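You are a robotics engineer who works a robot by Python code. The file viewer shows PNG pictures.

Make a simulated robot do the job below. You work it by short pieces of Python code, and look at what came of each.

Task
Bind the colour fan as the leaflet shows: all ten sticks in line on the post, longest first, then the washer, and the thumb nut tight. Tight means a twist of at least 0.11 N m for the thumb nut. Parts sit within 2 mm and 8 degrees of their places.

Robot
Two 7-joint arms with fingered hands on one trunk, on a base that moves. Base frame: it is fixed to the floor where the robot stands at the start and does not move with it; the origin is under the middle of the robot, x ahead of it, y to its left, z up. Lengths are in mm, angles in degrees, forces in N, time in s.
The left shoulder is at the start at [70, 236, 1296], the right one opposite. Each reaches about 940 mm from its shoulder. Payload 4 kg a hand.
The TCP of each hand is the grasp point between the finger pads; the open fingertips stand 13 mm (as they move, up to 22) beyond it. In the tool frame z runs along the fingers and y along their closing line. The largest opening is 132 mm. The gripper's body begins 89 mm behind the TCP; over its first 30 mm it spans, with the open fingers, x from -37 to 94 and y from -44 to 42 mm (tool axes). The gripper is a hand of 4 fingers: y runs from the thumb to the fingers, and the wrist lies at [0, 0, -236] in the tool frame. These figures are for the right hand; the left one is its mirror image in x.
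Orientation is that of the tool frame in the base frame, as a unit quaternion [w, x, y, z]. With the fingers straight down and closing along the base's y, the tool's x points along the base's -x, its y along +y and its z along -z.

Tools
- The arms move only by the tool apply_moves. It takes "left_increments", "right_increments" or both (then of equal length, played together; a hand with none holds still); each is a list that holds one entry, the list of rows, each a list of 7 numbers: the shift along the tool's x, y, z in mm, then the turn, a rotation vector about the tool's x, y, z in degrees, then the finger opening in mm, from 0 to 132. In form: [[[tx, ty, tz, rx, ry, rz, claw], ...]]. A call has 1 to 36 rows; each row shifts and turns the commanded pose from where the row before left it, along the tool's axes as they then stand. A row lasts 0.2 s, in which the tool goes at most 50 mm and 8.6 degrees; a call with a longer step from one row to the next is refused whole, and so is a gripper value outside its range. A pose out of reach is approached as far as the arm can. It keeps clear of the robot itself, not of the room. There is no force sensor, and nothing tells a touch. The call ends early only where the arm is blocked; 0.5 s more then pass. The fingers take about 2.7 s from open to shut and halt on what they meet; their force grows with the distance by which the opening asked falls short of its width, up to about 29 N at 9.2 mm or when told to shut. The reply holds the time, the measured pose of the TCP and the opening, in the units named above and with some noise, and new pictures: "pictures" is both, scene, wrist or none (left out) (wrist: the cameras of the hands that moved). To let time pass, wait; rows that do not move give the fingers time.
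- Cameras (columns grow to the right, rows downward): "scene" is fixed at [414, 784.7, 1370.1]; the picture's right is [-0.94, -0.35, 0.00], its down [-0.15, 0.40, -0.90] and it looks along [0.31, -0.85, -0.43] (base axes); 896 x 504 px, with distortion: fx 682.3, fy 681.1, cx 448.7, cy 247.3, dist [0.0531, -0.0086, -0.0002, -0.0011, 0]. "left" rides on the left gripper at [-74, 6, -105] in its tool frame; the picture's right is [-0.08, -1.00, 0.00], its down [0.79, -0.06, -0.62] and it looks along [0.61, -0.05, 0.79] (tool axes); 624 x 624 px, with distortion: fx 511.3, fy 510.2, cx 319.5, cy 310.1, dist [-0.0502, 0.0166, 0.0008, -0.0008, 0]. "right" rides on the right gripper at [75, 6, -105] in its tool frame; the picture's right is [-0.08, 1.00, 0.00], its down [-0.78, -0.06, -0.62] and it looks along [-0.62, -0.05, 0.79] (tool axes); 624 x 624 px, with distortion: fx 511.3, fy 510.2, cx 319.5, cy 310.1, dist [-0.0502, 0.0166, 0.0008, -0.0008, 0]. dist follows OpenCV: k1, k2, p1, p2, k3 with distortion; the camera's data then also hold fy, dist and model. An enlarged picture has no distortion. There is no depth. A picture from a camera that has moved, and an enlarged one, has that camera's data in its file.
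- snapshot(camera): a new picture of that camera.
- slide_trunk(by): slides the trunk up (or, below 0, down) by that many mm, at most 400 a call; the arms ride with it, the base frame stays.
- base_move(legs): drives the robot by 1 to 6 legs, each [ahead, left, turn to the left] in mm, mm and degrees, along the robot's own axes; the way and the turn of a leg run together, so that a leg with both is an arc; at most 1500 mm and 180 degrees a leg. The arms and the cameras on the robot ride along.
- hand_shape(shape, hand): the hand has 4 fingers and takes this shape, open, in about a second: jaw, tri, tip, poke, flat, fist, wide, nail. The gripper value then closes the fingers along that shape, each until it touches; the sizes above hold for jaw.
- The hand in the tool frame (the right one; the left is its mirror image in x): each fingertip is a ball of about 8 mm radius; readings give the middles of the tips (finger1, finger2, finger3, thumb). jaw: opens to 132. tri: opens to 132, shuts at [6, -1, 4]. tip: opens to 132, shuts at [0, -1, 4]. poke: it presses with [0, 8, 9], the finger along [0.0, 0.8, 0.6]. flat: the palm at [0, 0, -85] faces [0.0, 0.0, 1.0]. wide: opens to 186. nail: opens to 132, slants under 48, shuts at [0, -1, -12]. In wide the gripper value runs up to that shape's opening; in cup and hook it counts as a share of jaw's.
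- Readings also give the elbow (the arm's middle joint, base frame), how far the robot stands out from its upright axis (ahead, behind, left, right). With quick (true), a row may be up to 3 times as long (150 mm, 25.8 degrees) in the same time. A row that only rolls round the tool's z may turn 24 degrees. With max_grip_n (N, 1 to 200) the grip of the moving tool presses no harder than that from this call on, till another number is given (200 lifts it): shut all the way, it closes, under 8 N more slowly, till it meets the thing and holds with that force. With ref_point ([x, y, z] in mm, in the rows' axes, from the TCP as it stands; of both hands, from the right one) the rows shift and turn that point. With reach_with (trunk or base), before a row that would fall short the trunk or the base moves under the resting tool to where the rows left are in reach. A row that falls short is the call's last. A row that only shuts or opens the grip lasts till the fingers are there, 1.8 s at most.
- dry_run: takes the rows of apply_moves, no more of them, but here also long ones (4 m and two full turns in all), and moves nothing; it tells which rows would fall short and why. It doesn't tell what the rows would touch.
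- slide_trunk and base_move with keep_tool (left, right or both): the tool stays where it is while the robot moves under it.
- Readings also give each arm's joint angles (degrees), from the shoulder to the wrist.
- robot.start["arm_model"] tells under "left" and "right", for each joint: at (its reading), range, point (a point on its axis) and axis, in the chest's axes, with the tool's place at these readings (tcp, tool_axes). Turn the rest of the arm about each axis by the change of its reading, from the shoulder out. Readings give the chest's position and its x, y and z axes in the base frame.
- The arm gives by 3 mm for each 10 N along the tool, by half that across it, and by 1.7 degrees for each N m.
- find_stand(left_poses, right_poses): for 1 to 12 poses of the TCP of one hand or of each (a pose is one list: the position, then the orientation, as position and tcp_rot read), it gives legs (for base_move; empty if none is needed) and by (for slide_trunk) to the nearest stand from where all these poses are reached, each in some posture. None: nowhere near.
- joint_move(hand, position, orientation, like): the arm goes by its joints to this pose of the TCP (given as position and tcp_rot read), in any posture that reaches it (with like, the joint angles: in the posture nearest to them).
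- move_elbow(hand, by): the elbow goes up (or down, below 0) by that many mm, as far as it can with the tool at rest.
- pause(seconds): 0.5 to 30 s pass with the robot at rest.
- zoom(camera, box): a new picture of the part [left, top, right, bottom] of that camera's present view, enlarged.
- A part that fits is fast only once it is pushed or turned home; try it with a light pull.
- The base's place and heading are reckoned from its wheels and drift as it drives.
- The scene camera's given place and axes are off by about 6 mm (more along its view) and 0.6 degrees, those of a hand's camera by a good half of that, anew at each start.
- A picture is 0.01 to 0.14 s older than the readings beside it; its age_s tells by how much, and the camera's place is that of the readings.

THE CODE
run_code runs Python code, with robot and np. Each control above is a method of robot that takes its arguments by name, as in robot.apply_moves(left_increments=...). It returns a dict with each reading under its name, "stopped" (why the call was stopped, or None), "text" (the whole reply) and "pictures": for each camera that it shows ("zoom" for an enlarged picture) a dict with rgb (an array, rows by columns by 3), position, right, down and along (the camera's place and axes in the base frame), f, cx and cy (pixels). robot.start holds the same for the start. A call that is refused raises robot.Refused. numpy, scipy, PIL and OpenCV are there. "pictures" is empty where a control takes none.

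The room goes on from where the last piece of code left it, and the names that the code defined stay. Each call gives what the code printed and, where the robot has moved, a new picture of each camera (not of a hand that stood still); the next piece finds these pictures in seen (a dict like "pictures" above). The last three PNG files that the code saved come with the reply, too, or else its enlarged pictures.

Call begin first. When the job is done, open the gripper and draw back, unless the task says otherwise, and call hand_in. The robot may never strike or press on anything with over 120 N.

Request:
begin()

```text
The code runs in /workdir/runs/start0.
time_s: 0.0
left_position: [435.9, 213.2, 1172.4]
left_tcp_rot: [-0.001, 0.0, 1.0, 0.0]
left_gripper_width: 131.8
left_shape: jaw
left_fingertips: [[-22.6, 73.6, 5.1], [0.4, 74.0, 4.6], [23.3, 74.0, 4.8], [-0.1, -75.8, 3.6]]
left_joint angles: [136.2, 43.6, -111.6, 120.9, -83.7, 33.6, -107.1]
left_elbow: [263.5, 456.8, 1484.7]
right_position: [537.4, -152.9, 1133.8]
right_tcp_rot: [-0.001, 0.0, 1.0, -0.001]
right_gripper_width: 132.0
right_shape: jaw
right_fingertips: [[24.0, 74.4, 4.7], [0.1, 74.3, 4.5], [-23.0, 74.1, 5.0], [0.3, -74.9, 4.4]]
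right_joint angles: [121.5, 28.4, -109.0, 97.0, -83.7, 26.7, 65.5]
right_elbow: [347.1, -375.2, 1453.9]
trunk travel left (down, up): [-775.0, 165.0]
robot x, y, heading: [-1.9, 2.0, 0.3]
stands out: [590.0, 288.0, 531.0, 451.0]
chest position: [4.1, 0.8, 1295.6]
chest axes: [[1.0, 0.0, -0.0035], [0.0, 1.0, -0.0004], [0.0035, 0.0004, 1.0]]
at 0 s; pictures: scene, right, left
```

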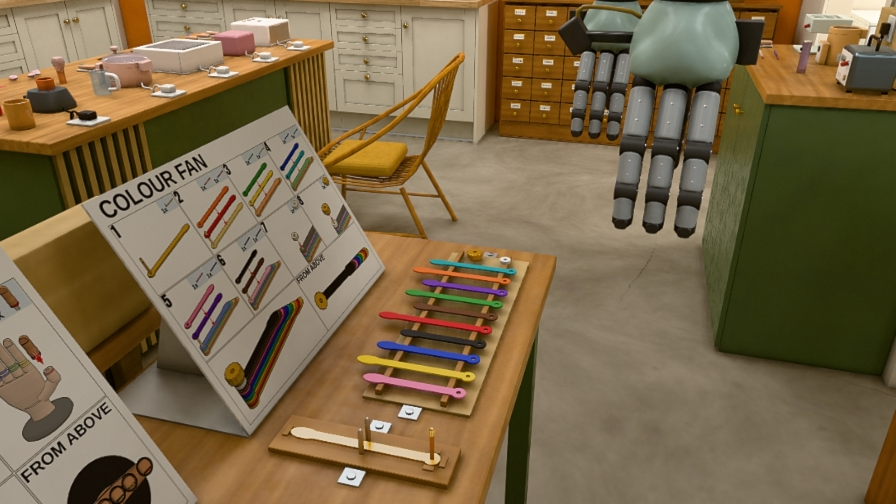

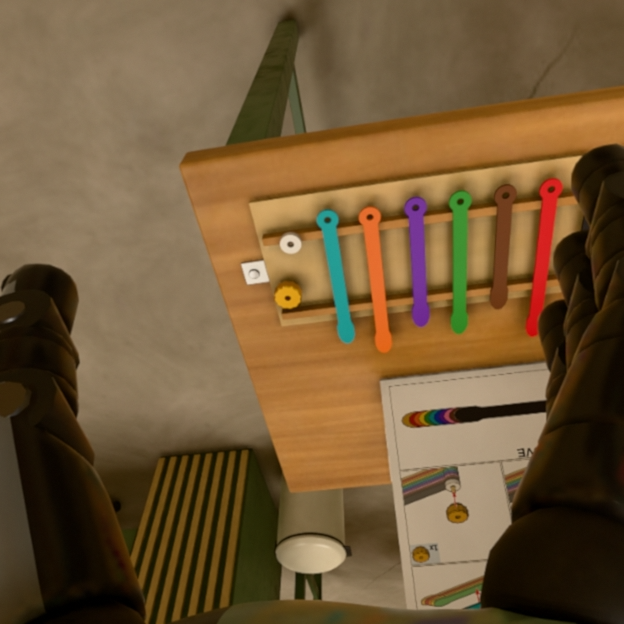

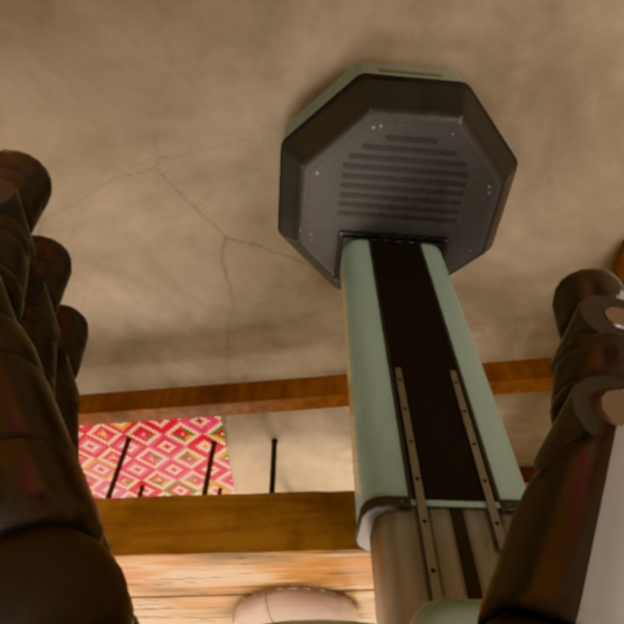

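```python
import time, os
from PIL import Image
print(os.getcwd())
print(robot.start.keys())
print(robot.start['arm_model'])
def save(p,name):
    Image.fromarray(np.asarray(p['rgb']).astype('uint8')).save(name)
r=robot.zoom(camera='scene',box=[80,100,400,440]); save(r['pictures']['zoom'],'z1.png')
print({k:v for k,v in r['pictures']['zoom'].items() if k!='rgb'}, r['pictures']['zoom']['rgb'].shape)
r=robot.zoom(camera='scene',box=[340,235,560,425]); save(r['pictures']['zoom'],'z2.png')
r=robot.zoom(camera='scene',box=[260,390,480,500]); save(r['pictures']['zoom'],'z3.png')
print(r['text'])
```

```text
/workdir/runs/start0
dict_keys(['stopped', 'text', 'time_s', 'left_position', 'left_tcp_rot', 'left_gripper_width', 'left_shape', 'left_fingertips', 'left_joint angles', 'left_elbow', 'right_position', 'right_tcp_rot', 'right_gripper_width', 'right_shape', 'right_fingertips', 'right_joint angles', 'right_elbow', 'trunk travel left (down, up)', 'robot x, y, heading', 'stands out', 'chest position', 'chest axes', 'pictures', 'arm_model'])
{'left': {'at': [136.24, 43.56, -111.65, 120.89, -83.71, 33.6, -107.12], 'range': [[-66.0, 170.0], [-23.0, 147.0], [-147.0, 147.0], [2.0, 144.0], [-84.0, 84.0], [-115.0, 115.0], [-172.0, 172.0]], 'point': [[65.5, 161.8, 0.6], [65.5, 235.0, 0.6], [117.5, 306.8, 55.3], [261.2, 453.2, 189.7], [384.6, 199.9, 182.1], [426.5, 212.8, 117.0], [426.9, 212.8, 62.0]], 'axis': [[0.0, -1.0, -0.0004], [-0.7246, -0.0003, 0.6891], [-0.4993, -0.689, -0.5253], [0.4983, 0.2676, -0.8247], [-0.7924, -0.2455, -0.5585], [-0.2952, 0.9554, -0.0012], [-0.0061, -0.0006, 1.0]], 'slides': [False, False, False, False, False, False, False], 'tcp': [428.0, 212.9, -119.4], 'tool_axes': [[-1.0, -0.0008, -0.0061], [-0.0008, 1.0, 0.0006], [0.0061, 0.0006, -1.0]]}, 'right': {'at':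 [121.55, 28.41, -108.97, 97.0, -83.71, 26.72, 65.48], 'range': [[-66.0, 170.0], [-23.0, 147.0], [-147.0, 147.0], [2.0, 144.0], [-84.0, 84.0], [-115.0, 115.0], [-172.0, 172.0]], 'point': [[65.5, -162.7, 0.5], [65.5, -236.0, 0.4], [143.4, -285.6, 48.6], [342.7, -375.2, 159.9], [496.5, -139.3, 147.4], [529.0, -153.9, 77.5], [529.3, -154.0, 22.5]], 'axis': [[0.0, -1.0, -0.0004], [0.5262, 0.0003, -0.8503], [0.748, -0.4759, 0.4627], [-0.3662, 0.2856, 0.8856], [0.8098, -0.371, 0.4544], [0.4155, 0.9096, 0.0022], [0.0058, -0.0002, -1.0]], 'slides': [False, False, False, False, False, False, False], 'tcp': [530.4, -154.0, -158.8], 'tool_axes': [[-1.0, 0.0006, -0.0058], [0.0006, 1.0, -0.0002], [0.0058, -0.0002, -1.0]]}}
{'position': array([ 414. ,  784.7, 1370.1]), 'right': array([-0.9379, -0.3469,  0.    ]), 'down': array([-0.1492,  0.4035, -0.9027]), 'along': array([ 0.3131, -0.8467, -0.4302]), 'f': 1016.6, 'cx': 681.8, 'cy': 219.1, 'age_s': 0.021} (506, 896, 3)
4.10 times; it has an f, cx and cy of its own
at 0 s; pictures: z1.png, z2.png, z3.png
```

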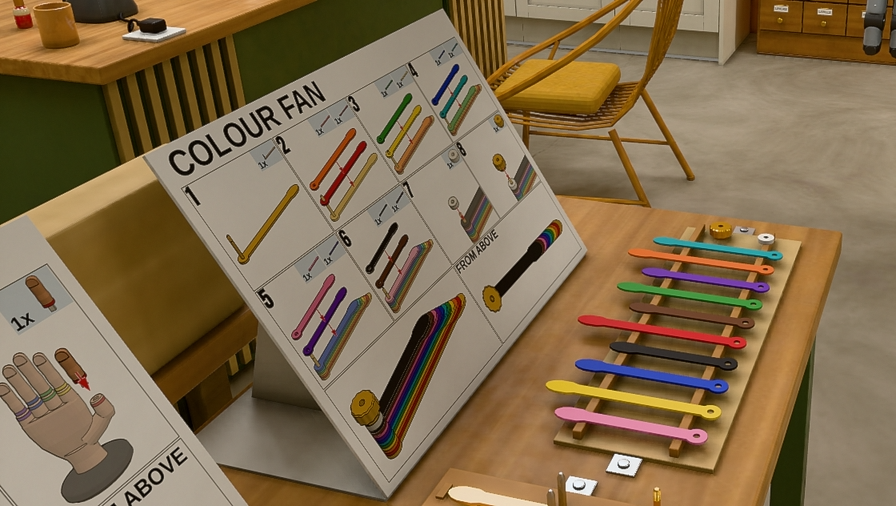

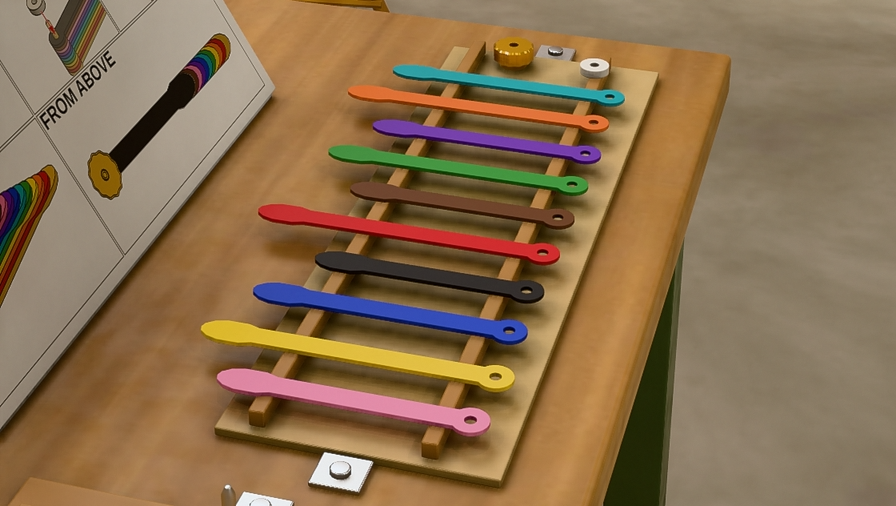

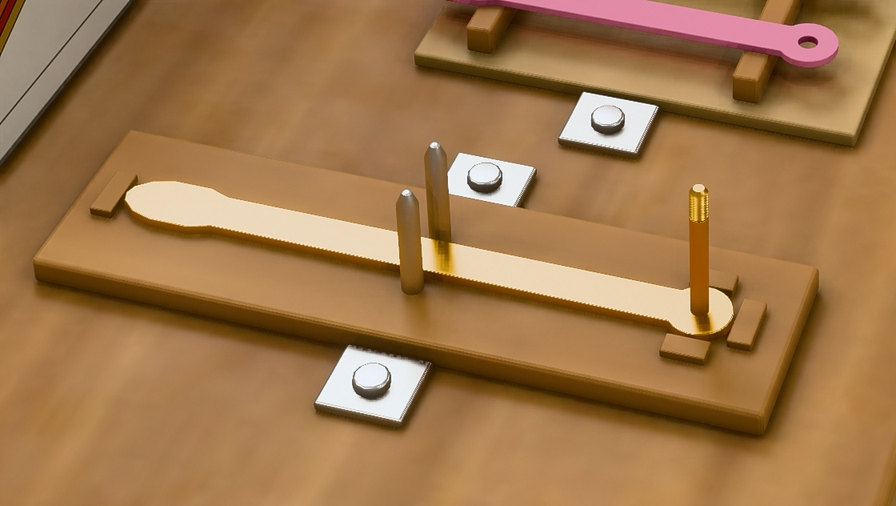

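```python
r=robot.zoom(camera='scene',box=[80,110,320,290]); save(r['pictures']['zoom'],'z1.png')
r=robot.zoom(camera='scene',box=[140,230,300,420]); save(r['pictures']['zoom'],'z2.png')
r=robot.zoom(camera='scene',box=[220,150,390,330]); save(r['pictures']['zoom'],'z3.png')
print({k:v for k,v in robot.start['pictures']['scene'].items() if k!='rgb'})
print({k:v for k,v in robot.start['pictures']['right'].items() if k!='rgb'})
```

```text
{'position': array([ 414. ,  784.7, 1370.1]), 'right': array([-0.9379, -0.3469,  0.    ]), 'down': array([-0.1492,  0.4035, -0.9027]), 'along': array([ 0.3131, -0.8467, -0.4302]), 'f': 682.3, 'cx': 448.7, 'cy': 247.3, 'fy': 681.1, 'dist': array([ 0.0531, -0.0086, -0.0002, -0.0011,  0.    ]), 'model': 'radial', 'age_s': 0.021}
{'position': array([ 462.9, -147.4, 1237.4]), 'right': array([ 7.80e-02,  9.97e-01, -1.00e-04]), 'down': array([ 0.7856, -0.0615,  0.6157]), 'along': array([ 0.6138, -0.0481, -0.788 ]), 'f': 511.3, 'cx': 319.5, 'cy': 310.1, 'fy': 510.2, 'dist': array([-0.0502,  0.0166,  0.0008, -0.0008,  0.    ]), 'model': 'radial', 'age_s': 0.048}
at 0 s; pictures: z1.png, z2.png, z3.png
```

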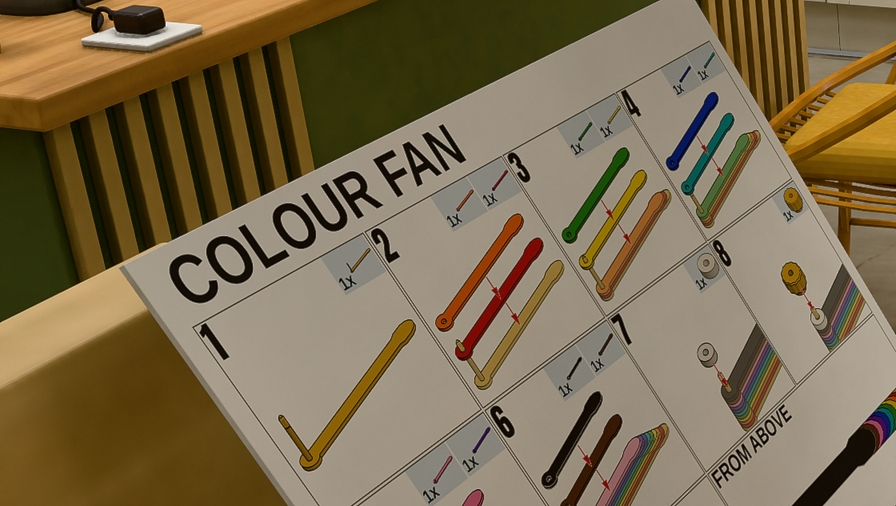

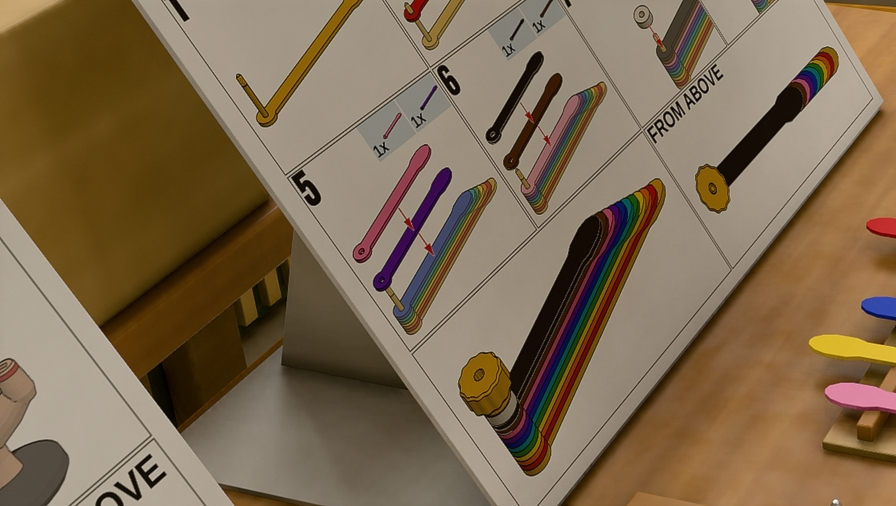

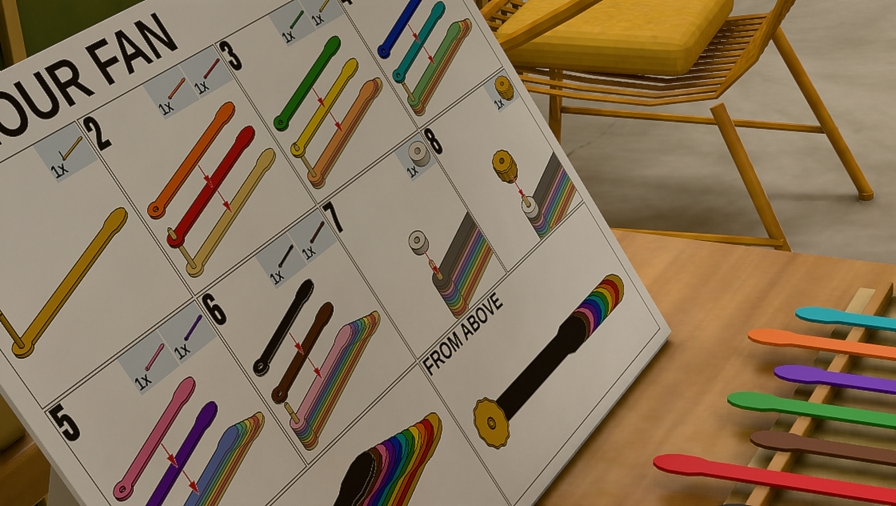

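```python
import cv2
from scipy.spatial.transform import Rotation as Rot
np.set_printoptions(precision=2,suppress=True,linewidth=160)
def Kd(p):
    K=np.array([[p['f'],0,p['cx']],[0,p.get('fy',p['f']),p['cy']],[0,0,1.]])
    d=np.array(p.get('dist',np.zeros(5)),float)
    return K,d
def Rc(p):
    M=np.array([p['right'],p['down'],p['along']],float).T
    U,S,Vt=np.linalg.svd(M); return U@Vt
def ray(p,uv):
    K,d=Kd(p)
    x=cv2.undistortPoints(np.array([[uv]],float),K,d)[0,0]
    v=Rc(p)@np.array([x[0],x[1],1.]); return np.array(p['position'],float),v/np.linalg.norm(v)
def proj(p,X):
    K,d=Kd(p); X=np.atleast_2d(np.array(X,float))
    Xc=(X-np.array(p['position']))@Rc(p)
    uv,_=cv2.projectPoints(Xc,np.zeros(3),np.zeros(3),K,d); return uv[:,0,:].squeeze()
def onz(p,uv,z):
    o,v=ray(p,uv); return o+v*(z-o[2])/v[2]
def tri(obs):
    A=np.zeros((3,3));b=np.zeros(3);rs=[]
    for p,uv in obs:
        o,v=ray(p,uv);M=np.eye(3)-np.outer(v,v);A+=M;b+=M@o;rs.append((o,M))
    X=np.linalg.solve(A,b)
    return X,np.array([np.linalg.norm(M@(X-o)) for o,M in rs])
S0=robot.start['pictures']['scene'];R0=robot.start['pictures']['right']
for n,a,b in [('washer',(505,259.5),(290.5,243.5)),('nut',(475,253),(288,295)),('teal',(511.5,271),(327.5,220)),('orange',(505,280),(369.5,217)),('red',(485.5,329),(551,188)),('redtip',(379,315),(532,336)),('corner',(556,256),(181,164))]:
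    print(n,*tri([(S0,a),(R0,b)]))
```

```text
washer [ 676.   -188.18  870.32] [0.93 0.93]
nut [ 730.14 -196.58  868.9 ] [0.39 0.39]
teal [ 656.7  -156.21  868.56] [1.72 1.72]
orange [ 657.22 -122.47  868.73] [1.08 1.08]
red [643.54  20.35 866.71] [0.72 0.72]
redtip [799.13  33.04 864.58] [1.59 1.59]
corner [ 607.68 -268.05  851.56] [1.27 1.27]
at 0 s; pictures: none, as the robot has not moved
```

```python
for n,uv,z in [('pink hole',(461,393),867),('pink tip',(363,377),867),('yellow hole',(469,376),867),('yellow tip',(357,358),867),('post base',(432,461),866),('brass tip',(291,431),866),('pinA',(361,454),862),('pinB',(368,442),862),('leaflet L',(248,436),850),('leaflet R',(384,272),850),('table edge',(487,503),850),('jig c1',(268,448),862),('jig c2',(447,483),862),('jig c3',(461,449),862)]:
    print(n,onz(S0,uv,z))
Z=robot.zoom(camera='scene',box=[340,405,470,490]); save(Z['pictures']['zoom'],'z1.png')
Z2=robot.zoom(camera='right',box=[230,200,370,360]); save(Z2['pictures']['zoom'],'z2.png')
Z3=robot.zoom(camera='scene',box=[440,235,530,290]); save(Z3['pictures']['zoom'],'z3.png')
```

```text
pink hole [627.52 165.35 867.  ]
pink tip [750.34 177.05 867.  ]
yellow hole [629.39 130.46 867.  ]
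yellow tip [775.79 143.54 867.  ]
post base [618.8  280.41 866.  ]
brass tip [780.29 290.37 866.  ]
pinA [694.48 292.5  862.  ]
pinB [695.77 273.52 862.  ]
leaflet L [832.33 297.86 850.  ]
leaflet R [ 859.57 -113.21  850.  ]
table edge [553.11 299.26 850.  ]
jig c1 [791.54 317.8  862.  ]
jig c2 [595.08 299.71 862.  ]
jig c3 [598.02 249.18 862.  ]
at 0 s; pictures: z1.png, z2.png, z3.png
```

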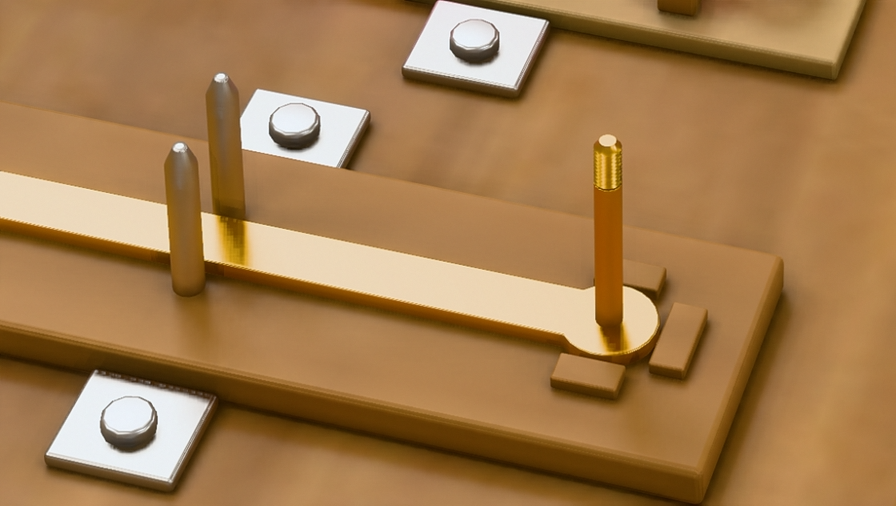

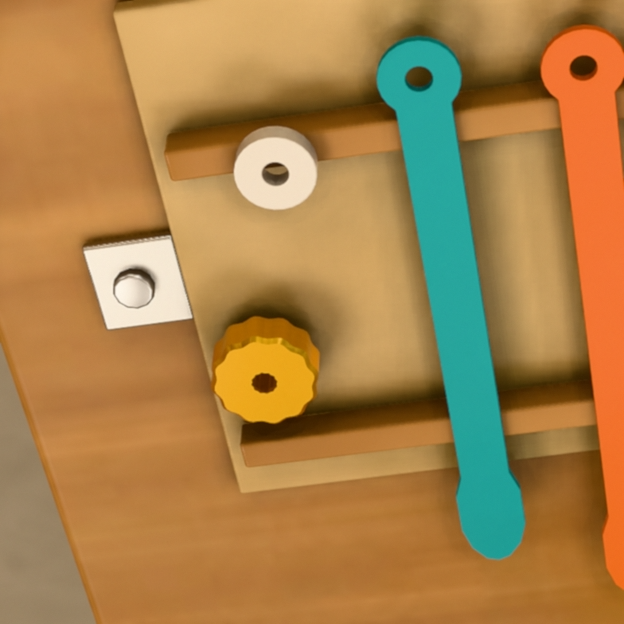

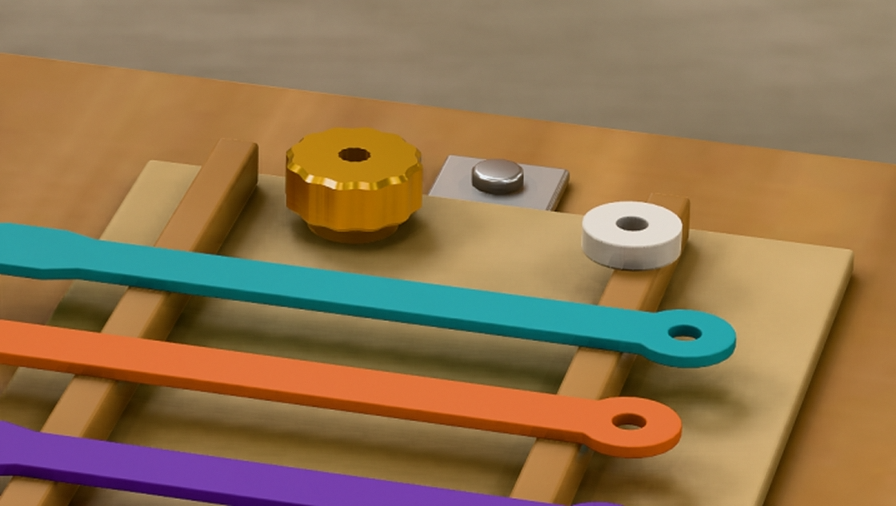

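```python
def Rq(q): return Rot.from_quat([q[1],q[2],q[3],q[0]]).as_matrix()
def qR(R):
    q=Rot.from_matrix(R).as_quat(); return [float(q[3]),float(q[0]),float(q[1]),float(q[2])]
RD=np.diag([-1.,1,-1])
def Rz(a): return Rot.from_euler('z',a,degrees=True).as_matrix()
def Ry(a): return Rot.from_euler('y',a,degrees=True).as_matrix()
def Rx(a): return Rot.from_euler('x',a,degrees=True).as_matrix()
def down(yaw): return Rz(yaw)@RD
poses=[[730,-196,865]+qR(down(5)),[676,-188,870]+qR(down(5)),[670,285,865]+qR(down(5)),[670,285,980]+qR(down(5)),[730,-196,980]+qR(down(5)),[619,280,910]+qR(down(90)),[619,280,910]+qR(down(-90))]
r=robot.find_stand(right_poses=poses); print(r['text'])
# own FK
AM=robot.start['arm_model']
def fk(hand,q):
    m=AM[hand]; R=np.eye(3); t=np.zeros(3); pts=[]
    for a0,p,ax,a in zip(m['at'],m['point'],m['axis'],q):
        p=np.array(p);ax=np.array(ax)/np.linalg.norm(ax)
        Rj=Rot.from_rotvec(ax*np.radians(a-a0)).as_matrix()
        pts.append(R@p+t)
        t=R@(p-Rj@p)+t; R=R@Rj
    return R@np.array(m['tcp'])+t, R@np.array(m['tool_axes']).T, pts
from scipy.optimize import least_squares
def ik(hand,P,R,q0,w=0.02):
    lo,hi=np.array(AM[hand]['range']).T
    mid=(lo+hi)/2
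    def f(q):
        p,Rr,_=fk(hand,q); return np.r_[p-P,3*np.degrees(Rot.from_matrix(Rr.T@R).as_rotvec()),w*30*((q-mid)/(hi-mid))**3]
    s=least_squares(f,np.clip(q0,lo+1,hi-1),bounds=(lo,hi)); return s.x,np.linalg.norm(s.fun[:6])
for ch in [(100,280,1296),(100,280,1400),(150,200,1400),(100,280,1450),(50,280,1350)]:
    print(ch)
    for P in [(730,-196,865),(690,20,865),(670,285,865),(670,285,980)]:
        q,e=ik('right',np.array(P)-np.array(ch),down(5),AM['right']['at']); print('  ',P,q.round(0),round(e,1))
```

```text
legs: [[150.0, 150.0, 0.0], [0.0, 0.0, 15.0]]
by: 0.0
(100, 280, 1296)
   (730, -196, 865) [  86.   36. -118.   40.  -68.   21.    3.] 0.0
   (690, 20, 865) [  92.   33. -116.   77.  -65.    7.   40.] 0.0
   (670, 285, 865) [  91.   -0. -117.   66.  -65.   11.   64.] 0.0
   (670, 285, 980) [ 107.    1. -121.   76.  -64.   24.   71.] 0.0
(100, 280, 1400)
   (730, -196, 865) [  74.   25. -137.   23.  -47.   39.   15.] 0.0
   (690, 20, 865) [  75.   29. -106.   62.  -63.   -1.   30.] 0.0
   (670, 285, 865) [  73.   -4. -108.   47.  -67.   -1.   48.] 0.0
   (670, 285, 980) [  92.   -0. -118.   68.  -65.   13.   65.] 0.0
(150, 200, 1400)
   (730, -196, 865) [  72.   41. -103.   58.  -62.    2.   14.] 0.0
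   (690, 20, 865) [  76.   27. -109.   77.  -63.   -7.   45.] 0.0
   (670, 285, 865) [  71.  -12. -106.   47.  -69.   -5.   55.] 0.0
   (670, 285, 980) [  92.   -9. -116.   68.  -66.   11.   74.] 0.0
(100, 280, 1450)
   (730, -196, 865) [  65.   21. -147.   12.  -32.   47.   28.] 5.2
   (690, 20, 865) [ 66.  25. -99.  51. -62.  -5.  21.] 0.0
   (670, 285, 865) [ 40.  -7. -30.  40. -52. -73. -17.] 0.0
   (670, 285, 980) [  84.   -1. -115.   60.  -66.    7.   59.] 0.0
(50, 280, 1350)
   (730, -196, 865) [  76.   21. -147.   15.  -43.   49.   20.] 10.2
   (690, 20, 865) [  81.   23. -112.   51.  -65.    9.   27.] 0.0
   (670, 285, 865) [  80.  -11. -121.   34.  -65.   18.   47.] 0.0
   (670, 285, 980) [  97.   -6. -122.   54.  -66.   25.   58.] 0.0
at 0 s; pictures: scene
```

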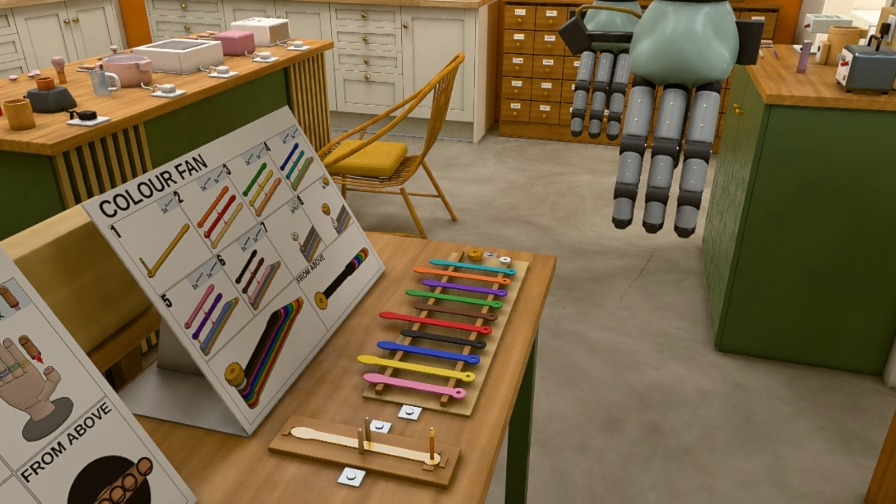

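```python
for q in [[-25,12,0,90,0,0,0],[-30,12,0,100,0,45,0],[-30,12,0,100,0,-45,0],[-10,12,0,60,0,-30,0],[-10,12,0,60,0,30,0],[-20,15,0,80,0,-50,-90],[-20,15,0,80,0,50,-90]]:
    p,R,pts=fk('left',q); print(q,(p+[4,1,1296]).round(0),'z',R[:,2],'x',R[:,0],'elbow',(pts[3]+[4,1,1296]).round(0))
```

```text
[-25, 12, 0, 90, 0, 0, 0] [483. 315. 698.] z [ 0.91  0.   -0.42] x [0.09 0.98 0.19] elbow [-45. 308. 975.]
[-30, 12, 0, 100, 0, 45, 0] [466. 262. 932.] z [ 0.9  -0.17  0.41] x [0.1  0.98 0.18] elbow [-72. 308. 986.]
[-30, 12, 0, 100, 0, -45, 0] [356. 330. 623.] z [ 0.43  0.12 -0.89] x [0.1  0.98 0.18] elbow [-72. 308. 986.]
[-10, 12, 0, 60, 0, -30, 0] [381. 394. 490.] z [ 0.35  0.18 -0.92] x [0.04 0.98 0.21] elbow [ 43. 308. 957.]
[-10, 12, 0, 60, 0, 30, 0] [532. 352. 667.] z [ 0.99  0.   -0.17] x [0.04 0.98 0.21] elbow [ 43. 308. 957.]
[-20, 15, 0, 80, 0, -50, -90] [326. 404. 542.] z [ 0.19  0.22 -0.96] x [ 0.98 -0.13  0.16] elbow [-15. 326. 970.]
[-20, 15, 0, 80, 0, 50, -90] [502. 311. 845.] z [ 0.93 -0.17  0.32] x [-0.35 -0.2   0.91] elbow [-15. 326. 970.]
at 0 s; pictures: none, as the robot has not moved
```

```python
q=[-40,16,0,100,0,-55,0]
p,R,pts=fk('left',q); P=p+[4,1,1296]; print(P,R[:,2],pts[3]+[4,1,1296])
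try:
    r=robot.joint_move(hand='left',position=P.tolist(),orientation=qR(R),like=q); print(r['text'])
except robot.Refused as e: print('refused',e)
```

```text
[200.26 369.69 583.26] [ 0.11  0.2  -0.97] [-120.1   332.   1020.06]
time_s: 7.7
left_position: [200.3, 368.5, 583.1]
left_tcp_rot: [-0.041, 0.765, 0.634, 0.105]
left_gripper_width: 131.9
left_shape: jaw
left_fingertips: [[-22.6, 73.6, 5.1], [0.4, 74.0, 4.6], [23.3, 74.0, 4.8], [-0.1, -75.8, 3.6]]
left_joint angles: [-40.1, 16.9, -0.6, 100.4, 0.1, -54.9, 1.1]
left_elbow: [-122.7, 334.7, 1020.3]
right_position: [537.2, -153.0, 1133.6]
right_tcp_rot: [-0.001, 0.0, 1.0, -0.001]
right_gripper_width: 132.0
right_shape: jaw
right_fingertips: [[24.0, 74.4, 4.7], [0.1, 74.3, 4.5], [-23.0, 74.1, 5.0], [0.3, -74.9, 4.4]]
right_joint angles: [121.1, 28.2, -108.6, 96.3, -84.2, 26.6, 65.0]
right_elbow: [347.9, -376.6, 1454.2]
trunk travel left (down, up): [-775.0, 165.0]
robot x, y, heading: [-1.9, 2.0, 0.3]
stands out: [590.0, 288.0, 399.0, 450.0]
chest position: [2.4, 0.5, 1295.6]
chest axes: [[1.0, 0.0, -0.0019], [0.0, 1.0, -0.0003], [0.0019, 0.0003, 1.0]]
at 8 s; pictures: scene, left
```

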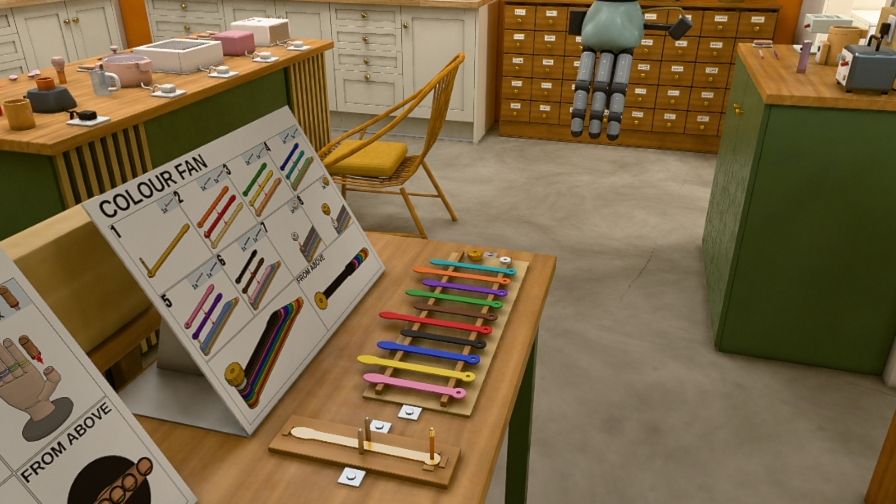

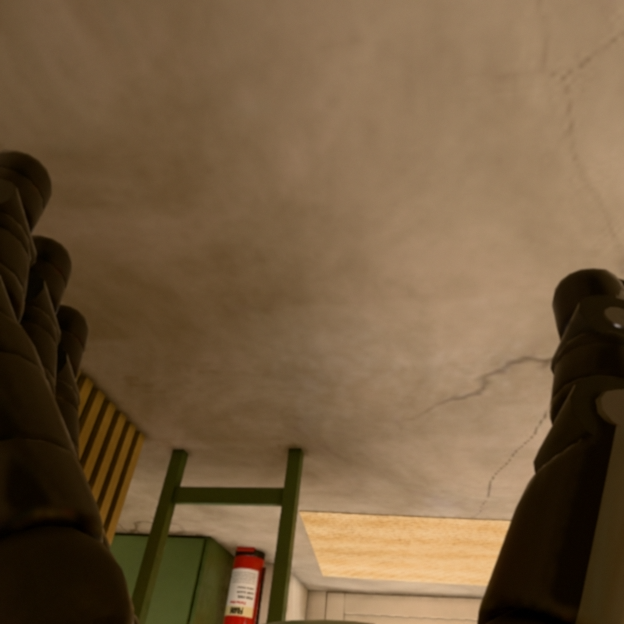

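```python
r=robot.base_move(legs=[[130,260,0]]); print(r['text'])
```

```text
time_s: 10.3
left_position: [332.2, 637.8, 583.3]
left_tcp_rot: [-0.042, 0.765, 0.634, 0.106]
left_gripper_width: 131.9
left_shape: jaw
left_fingertips: [[-22.6, 73.6, 5.1], [0.4, 74.0, 4.6], [23.3, 74.0, 4.8], [-0.1, -75.8, 3.6]]
left_joint angles: [-40.2, 16.9, -0.6, 100.4, 0.0, -54.8, 1.1]
left_elbow: [11.4, 602.5, 1021.5]
right_position: [669.2, 115.0, 1132.7]
right_tcp_rot: [-0.001, 0.0, 1.0, -0.001]
right_gripper_width: 132.0
right_shape: jaw
right_fingertips: [[24.0, 74.4, 4.7], [0.1, 74.3, 4.5], [-23.0, 74.1, 5.0], [0.3, -74.9, 4.4]]
right_joint angles: [121.1, 28.2, -108.6, 96.4, -84.2, 26.6, 65.0]
right_elbow: [479.7, -106.7, 1451.2]
trunk travel left (down, up): [-775.0, 165.0]
robot x, y, heading: [129.8, 266.2, 0.1]
stands out: [590.0, 288.0, 399.0, 450.0]
chest position: [132.7, 266.5, 1295.3]
chest axes: [[1.0, 0.0005, -0.002], [-0.0005, 1.0, -0.0004], [0.002, 0.0004, 1.0]]
at 10 s; pictures: scene, right, left
```

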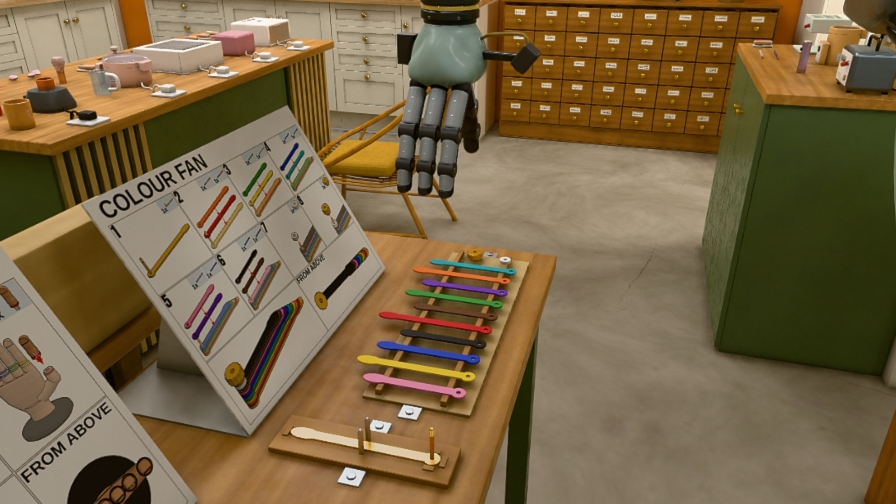

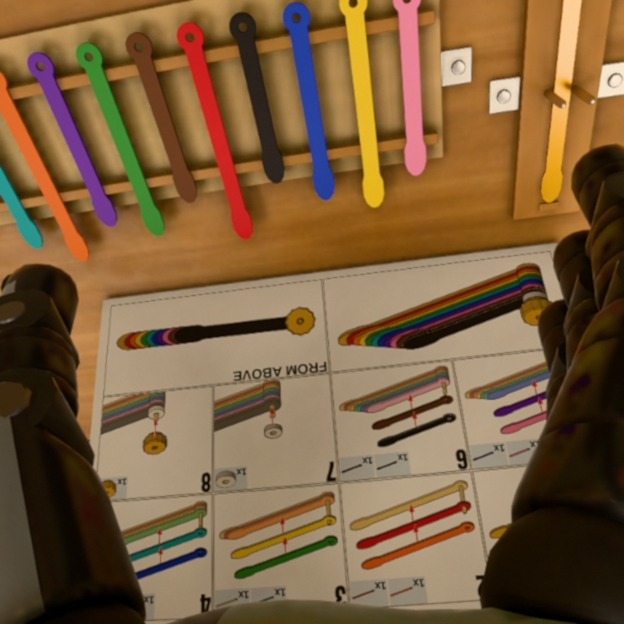

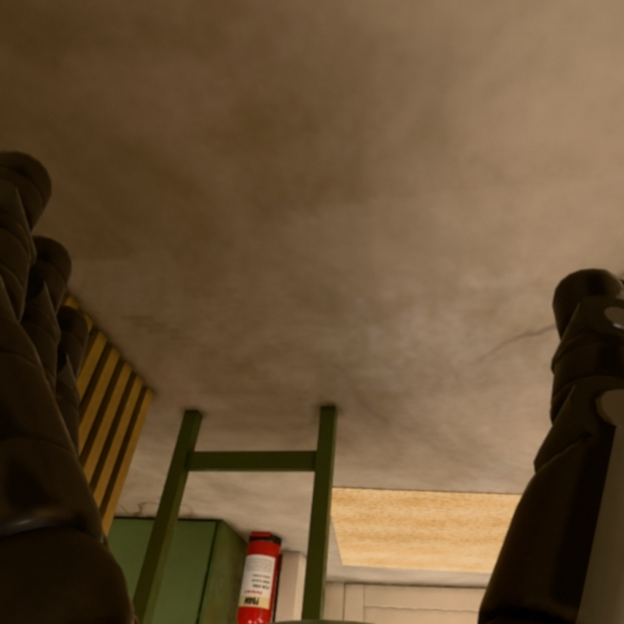

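```python
ST={'r':r,'claw':132.}
def upd(r):
    if 'right_position' in r: ST['r']=r
    if r.get('stopped'): print('STOPPED:',r['stopped'])
    return r
def pose():
    r=ST['r']; return np.array(r['right_position'],float),Rq(r['right_tcp_rot'])
def yawof(R): return np.degrees(np.arctan2(-R[1,0],-R[0,0]))
def show():
    r=ST['r'];P,R=pose()
    print('t',r['time_s'],'P',P,'yaw %.2f'%yawof(R),'z',R[:,2].round(3),'w',r['right_gripper_width'],'q',r['right_joint angles'])
def tips(): return np.array(ST['r']['right_fingertips'])
def rows(rw,**k):
    rw=[[float(x) for x in a] for a in rw]
    ST['claw']=rw[-1][6]
    return upd(robot.apply_moves(right_increments=[rw],**k))
def plan(P0,R0,P1,R1,claw,step=25,astep=6,nmin=1):
    d=P1-P0; rv=Rot.from_matrix(R0.T@R1).as_rotvec()
    n=int(max(nmin,np.ceil(np.linalg.norm(d)/step),np.ceil(np.degrees(np.linalg.norm(rv))/astep)))
    out=[];R=R0.copy()
    for i in range(n):
        out.append(list(R.T@d/n)+list(np.degrees(rv)/n)+[claw]); R=R@Rot.from_rotvec(rv/n).as_matrix()
    return out
def goto(P1,R1=None,claw=None,step=25,astep=6,**k):
    P0,R0=pose(); R1=R0 if R1 is None else R1; claw=ST['claw'] if claw is None else claw
    rw=plan(P0,R0,np.array(P1,float),R1,claw,step,astep)
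    for i in range(0,len(rw),36):
        r=rows(rw[i:i+36],**k)
        if r.get('stopped'): break
    return r
def rel(d,dyaw=0,step=25,**k):
    P0,R0=pose(); return goto(P0+np.array(d,float),Rz(dyaw)@R0,step=step,**k)
def grip(c,**k): return rows([[0,0,0,0,0,0,c]],**k)
def shape(s): 
    r=upd(robot.hand_shape(shape=s,hand='right')); ST['claw']=132.; return r
def zoom(cam,box,name=None):
    p=robot.zoom(camera=cam,box=[float(b) for b in box])['pictures']['zoom']
    if name: save(p,name)
    return p
def snap(cam,name=None):
    r=robot.snapshot(camera=cam); p=r['pictures'][cam]
    if name: save(p,name)
    return p
ims=[]
for s in ['jaw','tri','tip','nail']:
    shape(s); print(s,tips().tolist())
    for c in [40,22,12]:
        grip(c); grip(c); print('  ',c,ST['r']['right_gripper_width'],tips().tolist())
    a=zoom('scene',[370,60,520,230])['rgb']; b=snap('right')['rgb']
    ims.append(np.hstack([cv2.resize(a,(int(a.shape[1]*400/a.shape[0]),400)),cv2.resize(b,(400,400))]))
Image.fromarray(np.vstack(ims[:2])).save('a.png');Image.fromarray(np.vstack(ims[2:])).save('b.png')
show()
```

```text
jaw [[24.0, 74.4, 4.7], [0.1, 74.3, 4.5], [-23.0, 74.1, 5.0], [0.3, -74.9, 4.4]]
   40 39.7 [[22.9, 28.2, 5.3], [0.2, 27.3, 5.1], [-22.8, 28.5, 5.5], [0.4, -29.7, 3.9]]
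   22 21.8 [[23.6, 18.7, 5.0], [-0.6, 19.0, 5.0], [-23.7, 19.7, 5.2], [0.4, -19.8, 2.5]]
   12 11.8 [[23.4, 13.3, 4.5], [-0.3, 13.9, 5.6], [-22.8, 13.9, 5.1], [0.0, -15.0, 2.5]]
tri [[22.6, 70.8, 5.7], [-0.3, 70.8, 6.0], [-22.7, 97.8, -7.7], [0.1, -70.9, 4.9]]
   40 40.5 [[22.8, 27.7, 5.1], [-0.1, 27.9, 5.5], [-22.7, 103.6, -13.1], [-0.1, -30.3, 2.6]]
   22 21.9 [[23.1, 18.9, 4.6], [-0.7, 18.2, 5.4], [-23.9, 98.8, -9.3], [0.1, -20.9, 4.0]]
   12 11.9 [[22.8, 14.2, 4.1], [-0.2, 13.6, 4.3], [-22.8, 100.5, -11.0], [0.9, -15.5, 3.7]]
tip [[22.6, 97.0, -7.3], [0.7, 73.1, 5.5], [-22.7, 102.6, -11.7], [-0.1, -72.4, 5.1]]
   40 39.8 [[22.7, 100.4, -9.9], [-0.8, 27.2, 5.6], [-22.6, 101.0, -11.0], [-0.4, -30.1, 4.0]]
   22 22.1 [[22.8, 101.9, -11.8], [0.2, 18.7, 5.4], [-23.4, 102.5, -11.5], [0.0, -20.4, 3.3]]
   12 11.4 [[23.0, 102.7, -11.7], [0.4, 14.9, 5.2], [-22.3, 103.1, -13.7], [0.8, -15.3, 3.7]]
nail [[23.0, 102.7, -11.7], [-0.2, 73.9, 5.6], [-22.3, 103.1, -13.7], [-0.3, -70.6, 4.9]]
   40 39.1 [[22.8, 101.9, -11.1], [0.4, 27.8, -9.5], [-22.8, 101.1, -9.4], [0.4, -29.7, -11.8]]
   22 21.4 [[22.9, 96.5, -7.5], [-0.2, 18.8, -10.9], [-22.7, 102.6, -12.1], [0.2, -21.4, -12.1]]
   12 11.3 [[22.9, 101.6, -10.1], [-0.5, 14.2, -10.7], [-23.1, 101.8, -11.4], [-0.3, -15.5, -13.2]]
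t 40.8 P [ 668.   112.  1132.5] yaw -0.00 z [-0. -0. -1.] w 11.3 q [121.1, 28.4, -108.5, 96.6, -84.2, 26.6, 65.1]
at 41 s; pictures: scene, right, a.png, b.png
```

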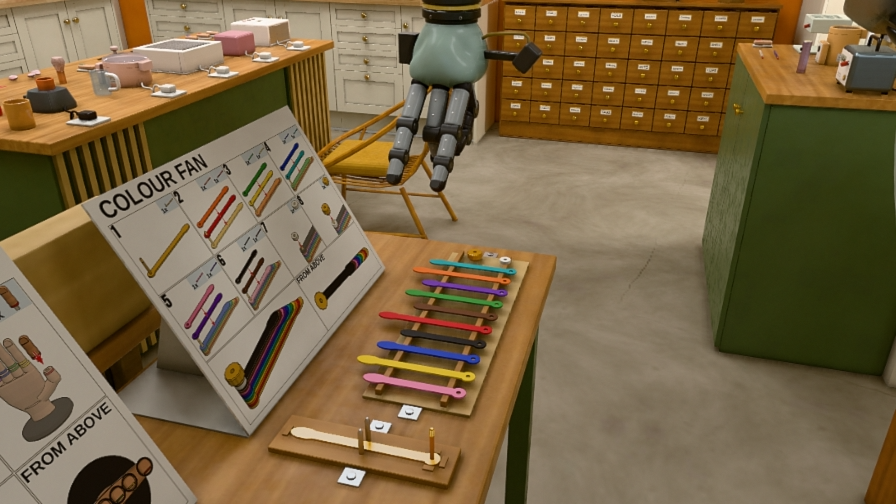

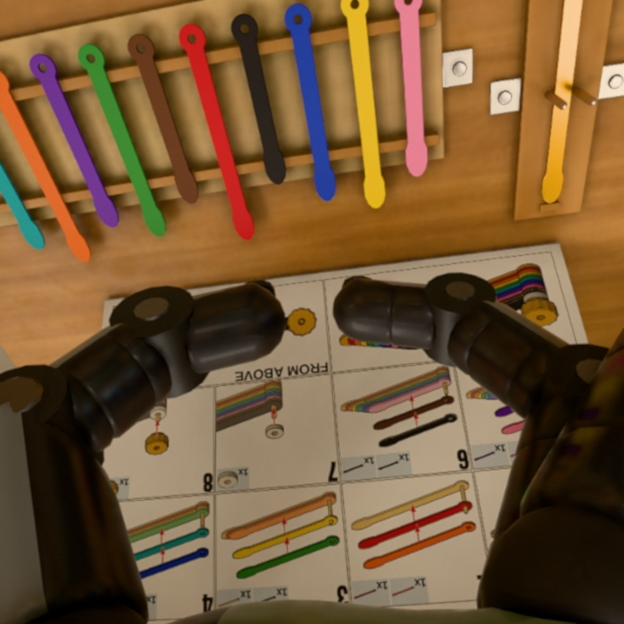

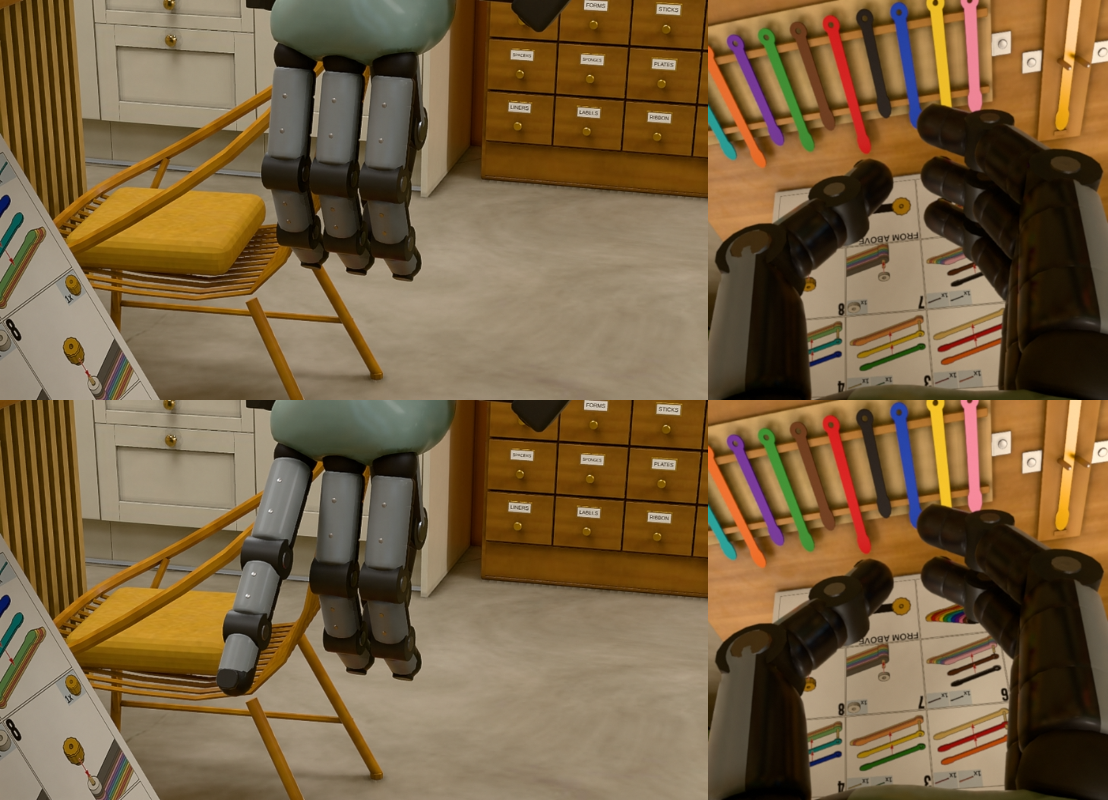

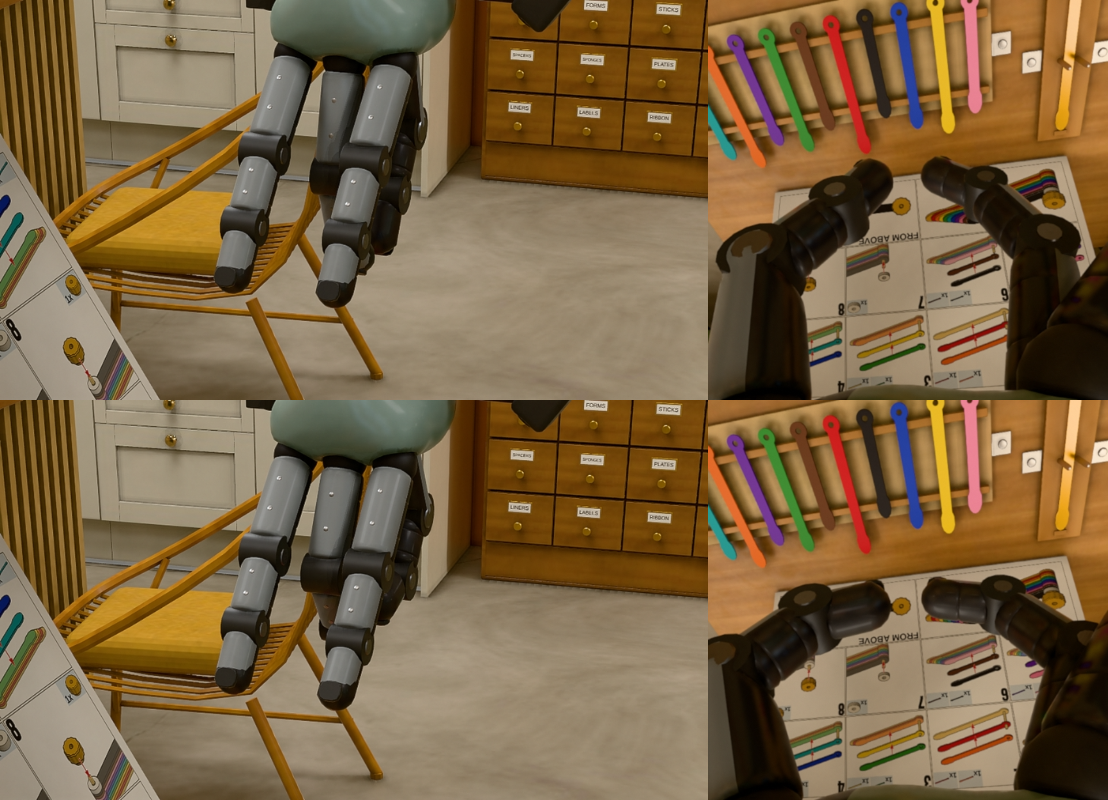

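```python
shape('jaw'); grip(14)
goto([600,270,1060],down(-70)); show()
S=snap('scene'); u=proj(S,pose()[0]); print(u)
ims=[]
for s in ['jaw','nail']:
    if s!='jaw': shape(s)
    grip(12);grip(12); print(tips().tolist())
    ims.append(zoom('scene',[u[0]-75,u[1]-60,u[0]+75,u[1]+25])['rgb'])
Image.fromarray(np.vstack(ims)).save('a.png')
show(); print(ST['r']['robot x, y, heading'])
```

```text
t 47.8 P [ 599.3  271.1 1061.3] yaw -70.05 z [ 0. -0. -1.] w 14.1 q [115.8, 10.1, -107.0, 103.0, -72.3, 21.8, 162.6]
[453.45 295.07]
[[23.1, 14.1, 6.7], [0.0, 14.4, 5.6], [-22.8, 14.1, 5.8], [0.3, -14.8, 3.9]]
[[23.2, 100.9, -11.0], [0.0, 14.5, -10.9], [-22.9, 98.0, -8.6], [0.0, -16.1, -11.7]]
t 53.6 P [ 599.5  271.4 1061.3] yaw -69.96 z [ 0. -0. -1.] w 11.7 q [115.8, 10.2, -107.0, 103.0, -72.3, 21.8, 162.5]
[129.8, 266.2, 0.1]
at 54 s; pictures: scene, right, a.png
```

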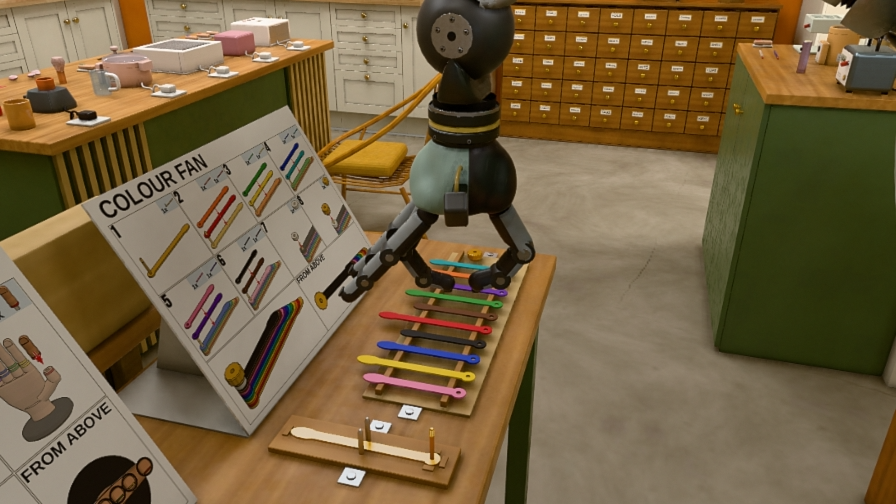

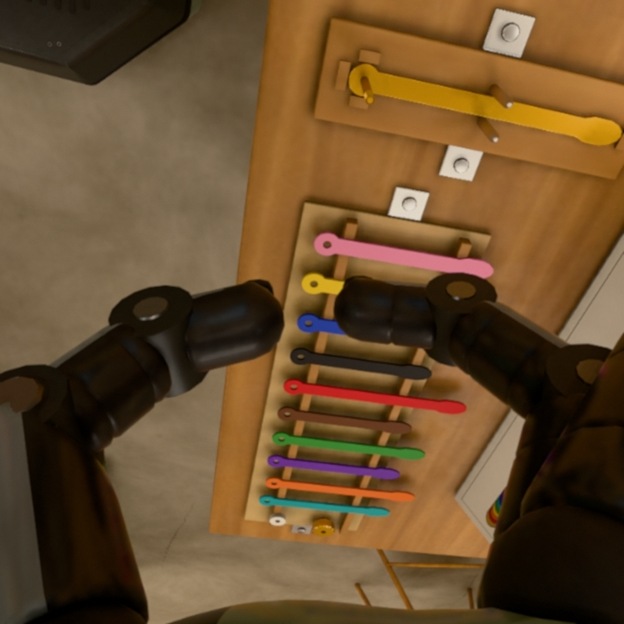

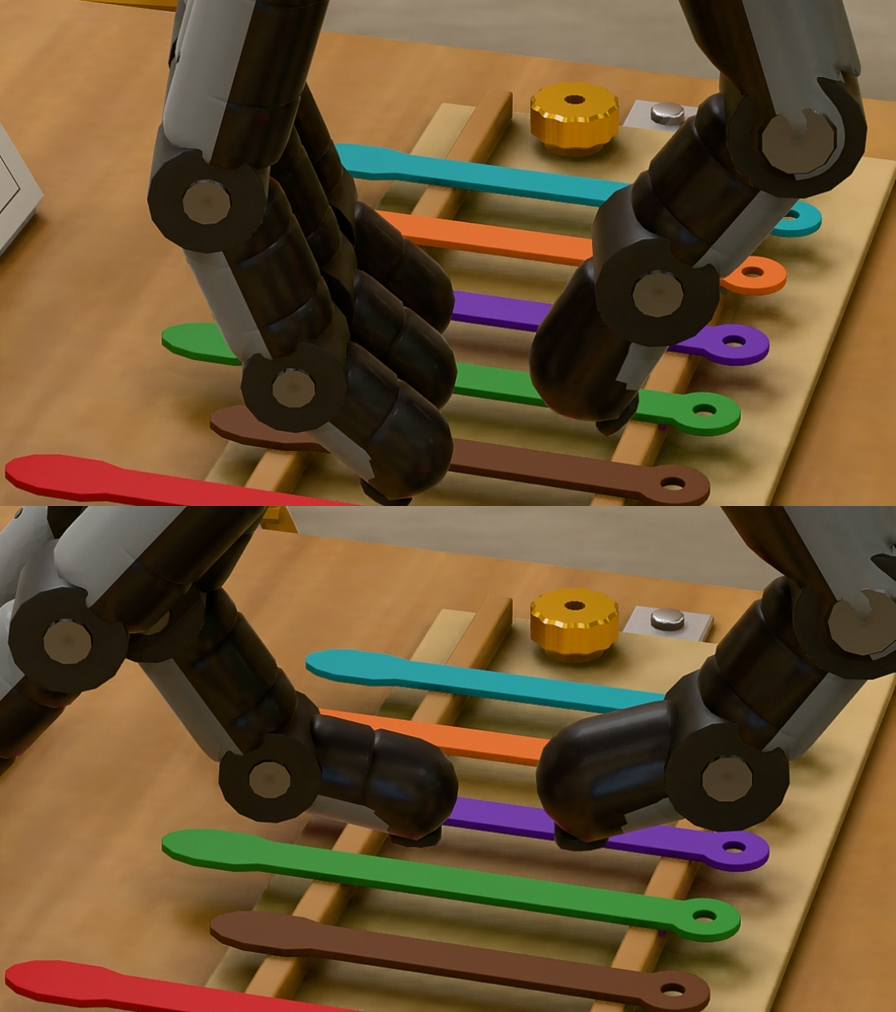

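```python
shape('jaw')
goto([660,60,1000],down(5)); show()
t=time.time()
a=[snap('right') for i in range(6)]
print(time.time()-t)
for p in a: print(p['position'],np.round(p['along'],4).tolist())
p=a[-1]
u=proj(p,[643.5,20.3,866.7]);print(u)
z=zoom('right',[u[0]-52,u[1]-52,u[0]+52,u[1]+52],'z1.png'); print(z['position'],z['f'],z['cx'],z['cy'],z['rgb'].shape)
r=robot.snapshot(camera='right'); print(r['text'])
```

```text
t 57.6 P [ 659.6   59.6 1000.5] yaw 5.16 z [ 0.  0. -1.] w 131.8 q [117.5, 33.7, -126.7, 104.6, -64.4, 16.7, 62.2]
3.4478328227996826
[ 584.4   58.1 1105. ] [0.6183, 0.0099, -0.7859]
[ 584.4   58.1 1105. ] [0.6183, 0.0099, -0.7859]
[ 584.4   58.1 1105. ] [0.6183, 0.0099, -0.7859]
[ 584.4   58.1 1105. ] [0.6183, 0.0099, -0.7859]
[ 584.4   58.1 1105. ] [0.6183, 0.0099, -0.7859]
[ 584.4   58.1 1105. ] [0.6183, 0.0099, -0.7859]
[231.1   81.54]
[ 584.4   58.1 1105. ] 2950.2 829.2 1652.1 (624, 624, 3)
taken
at 58 s; pictures: scene, right, z1.png
```

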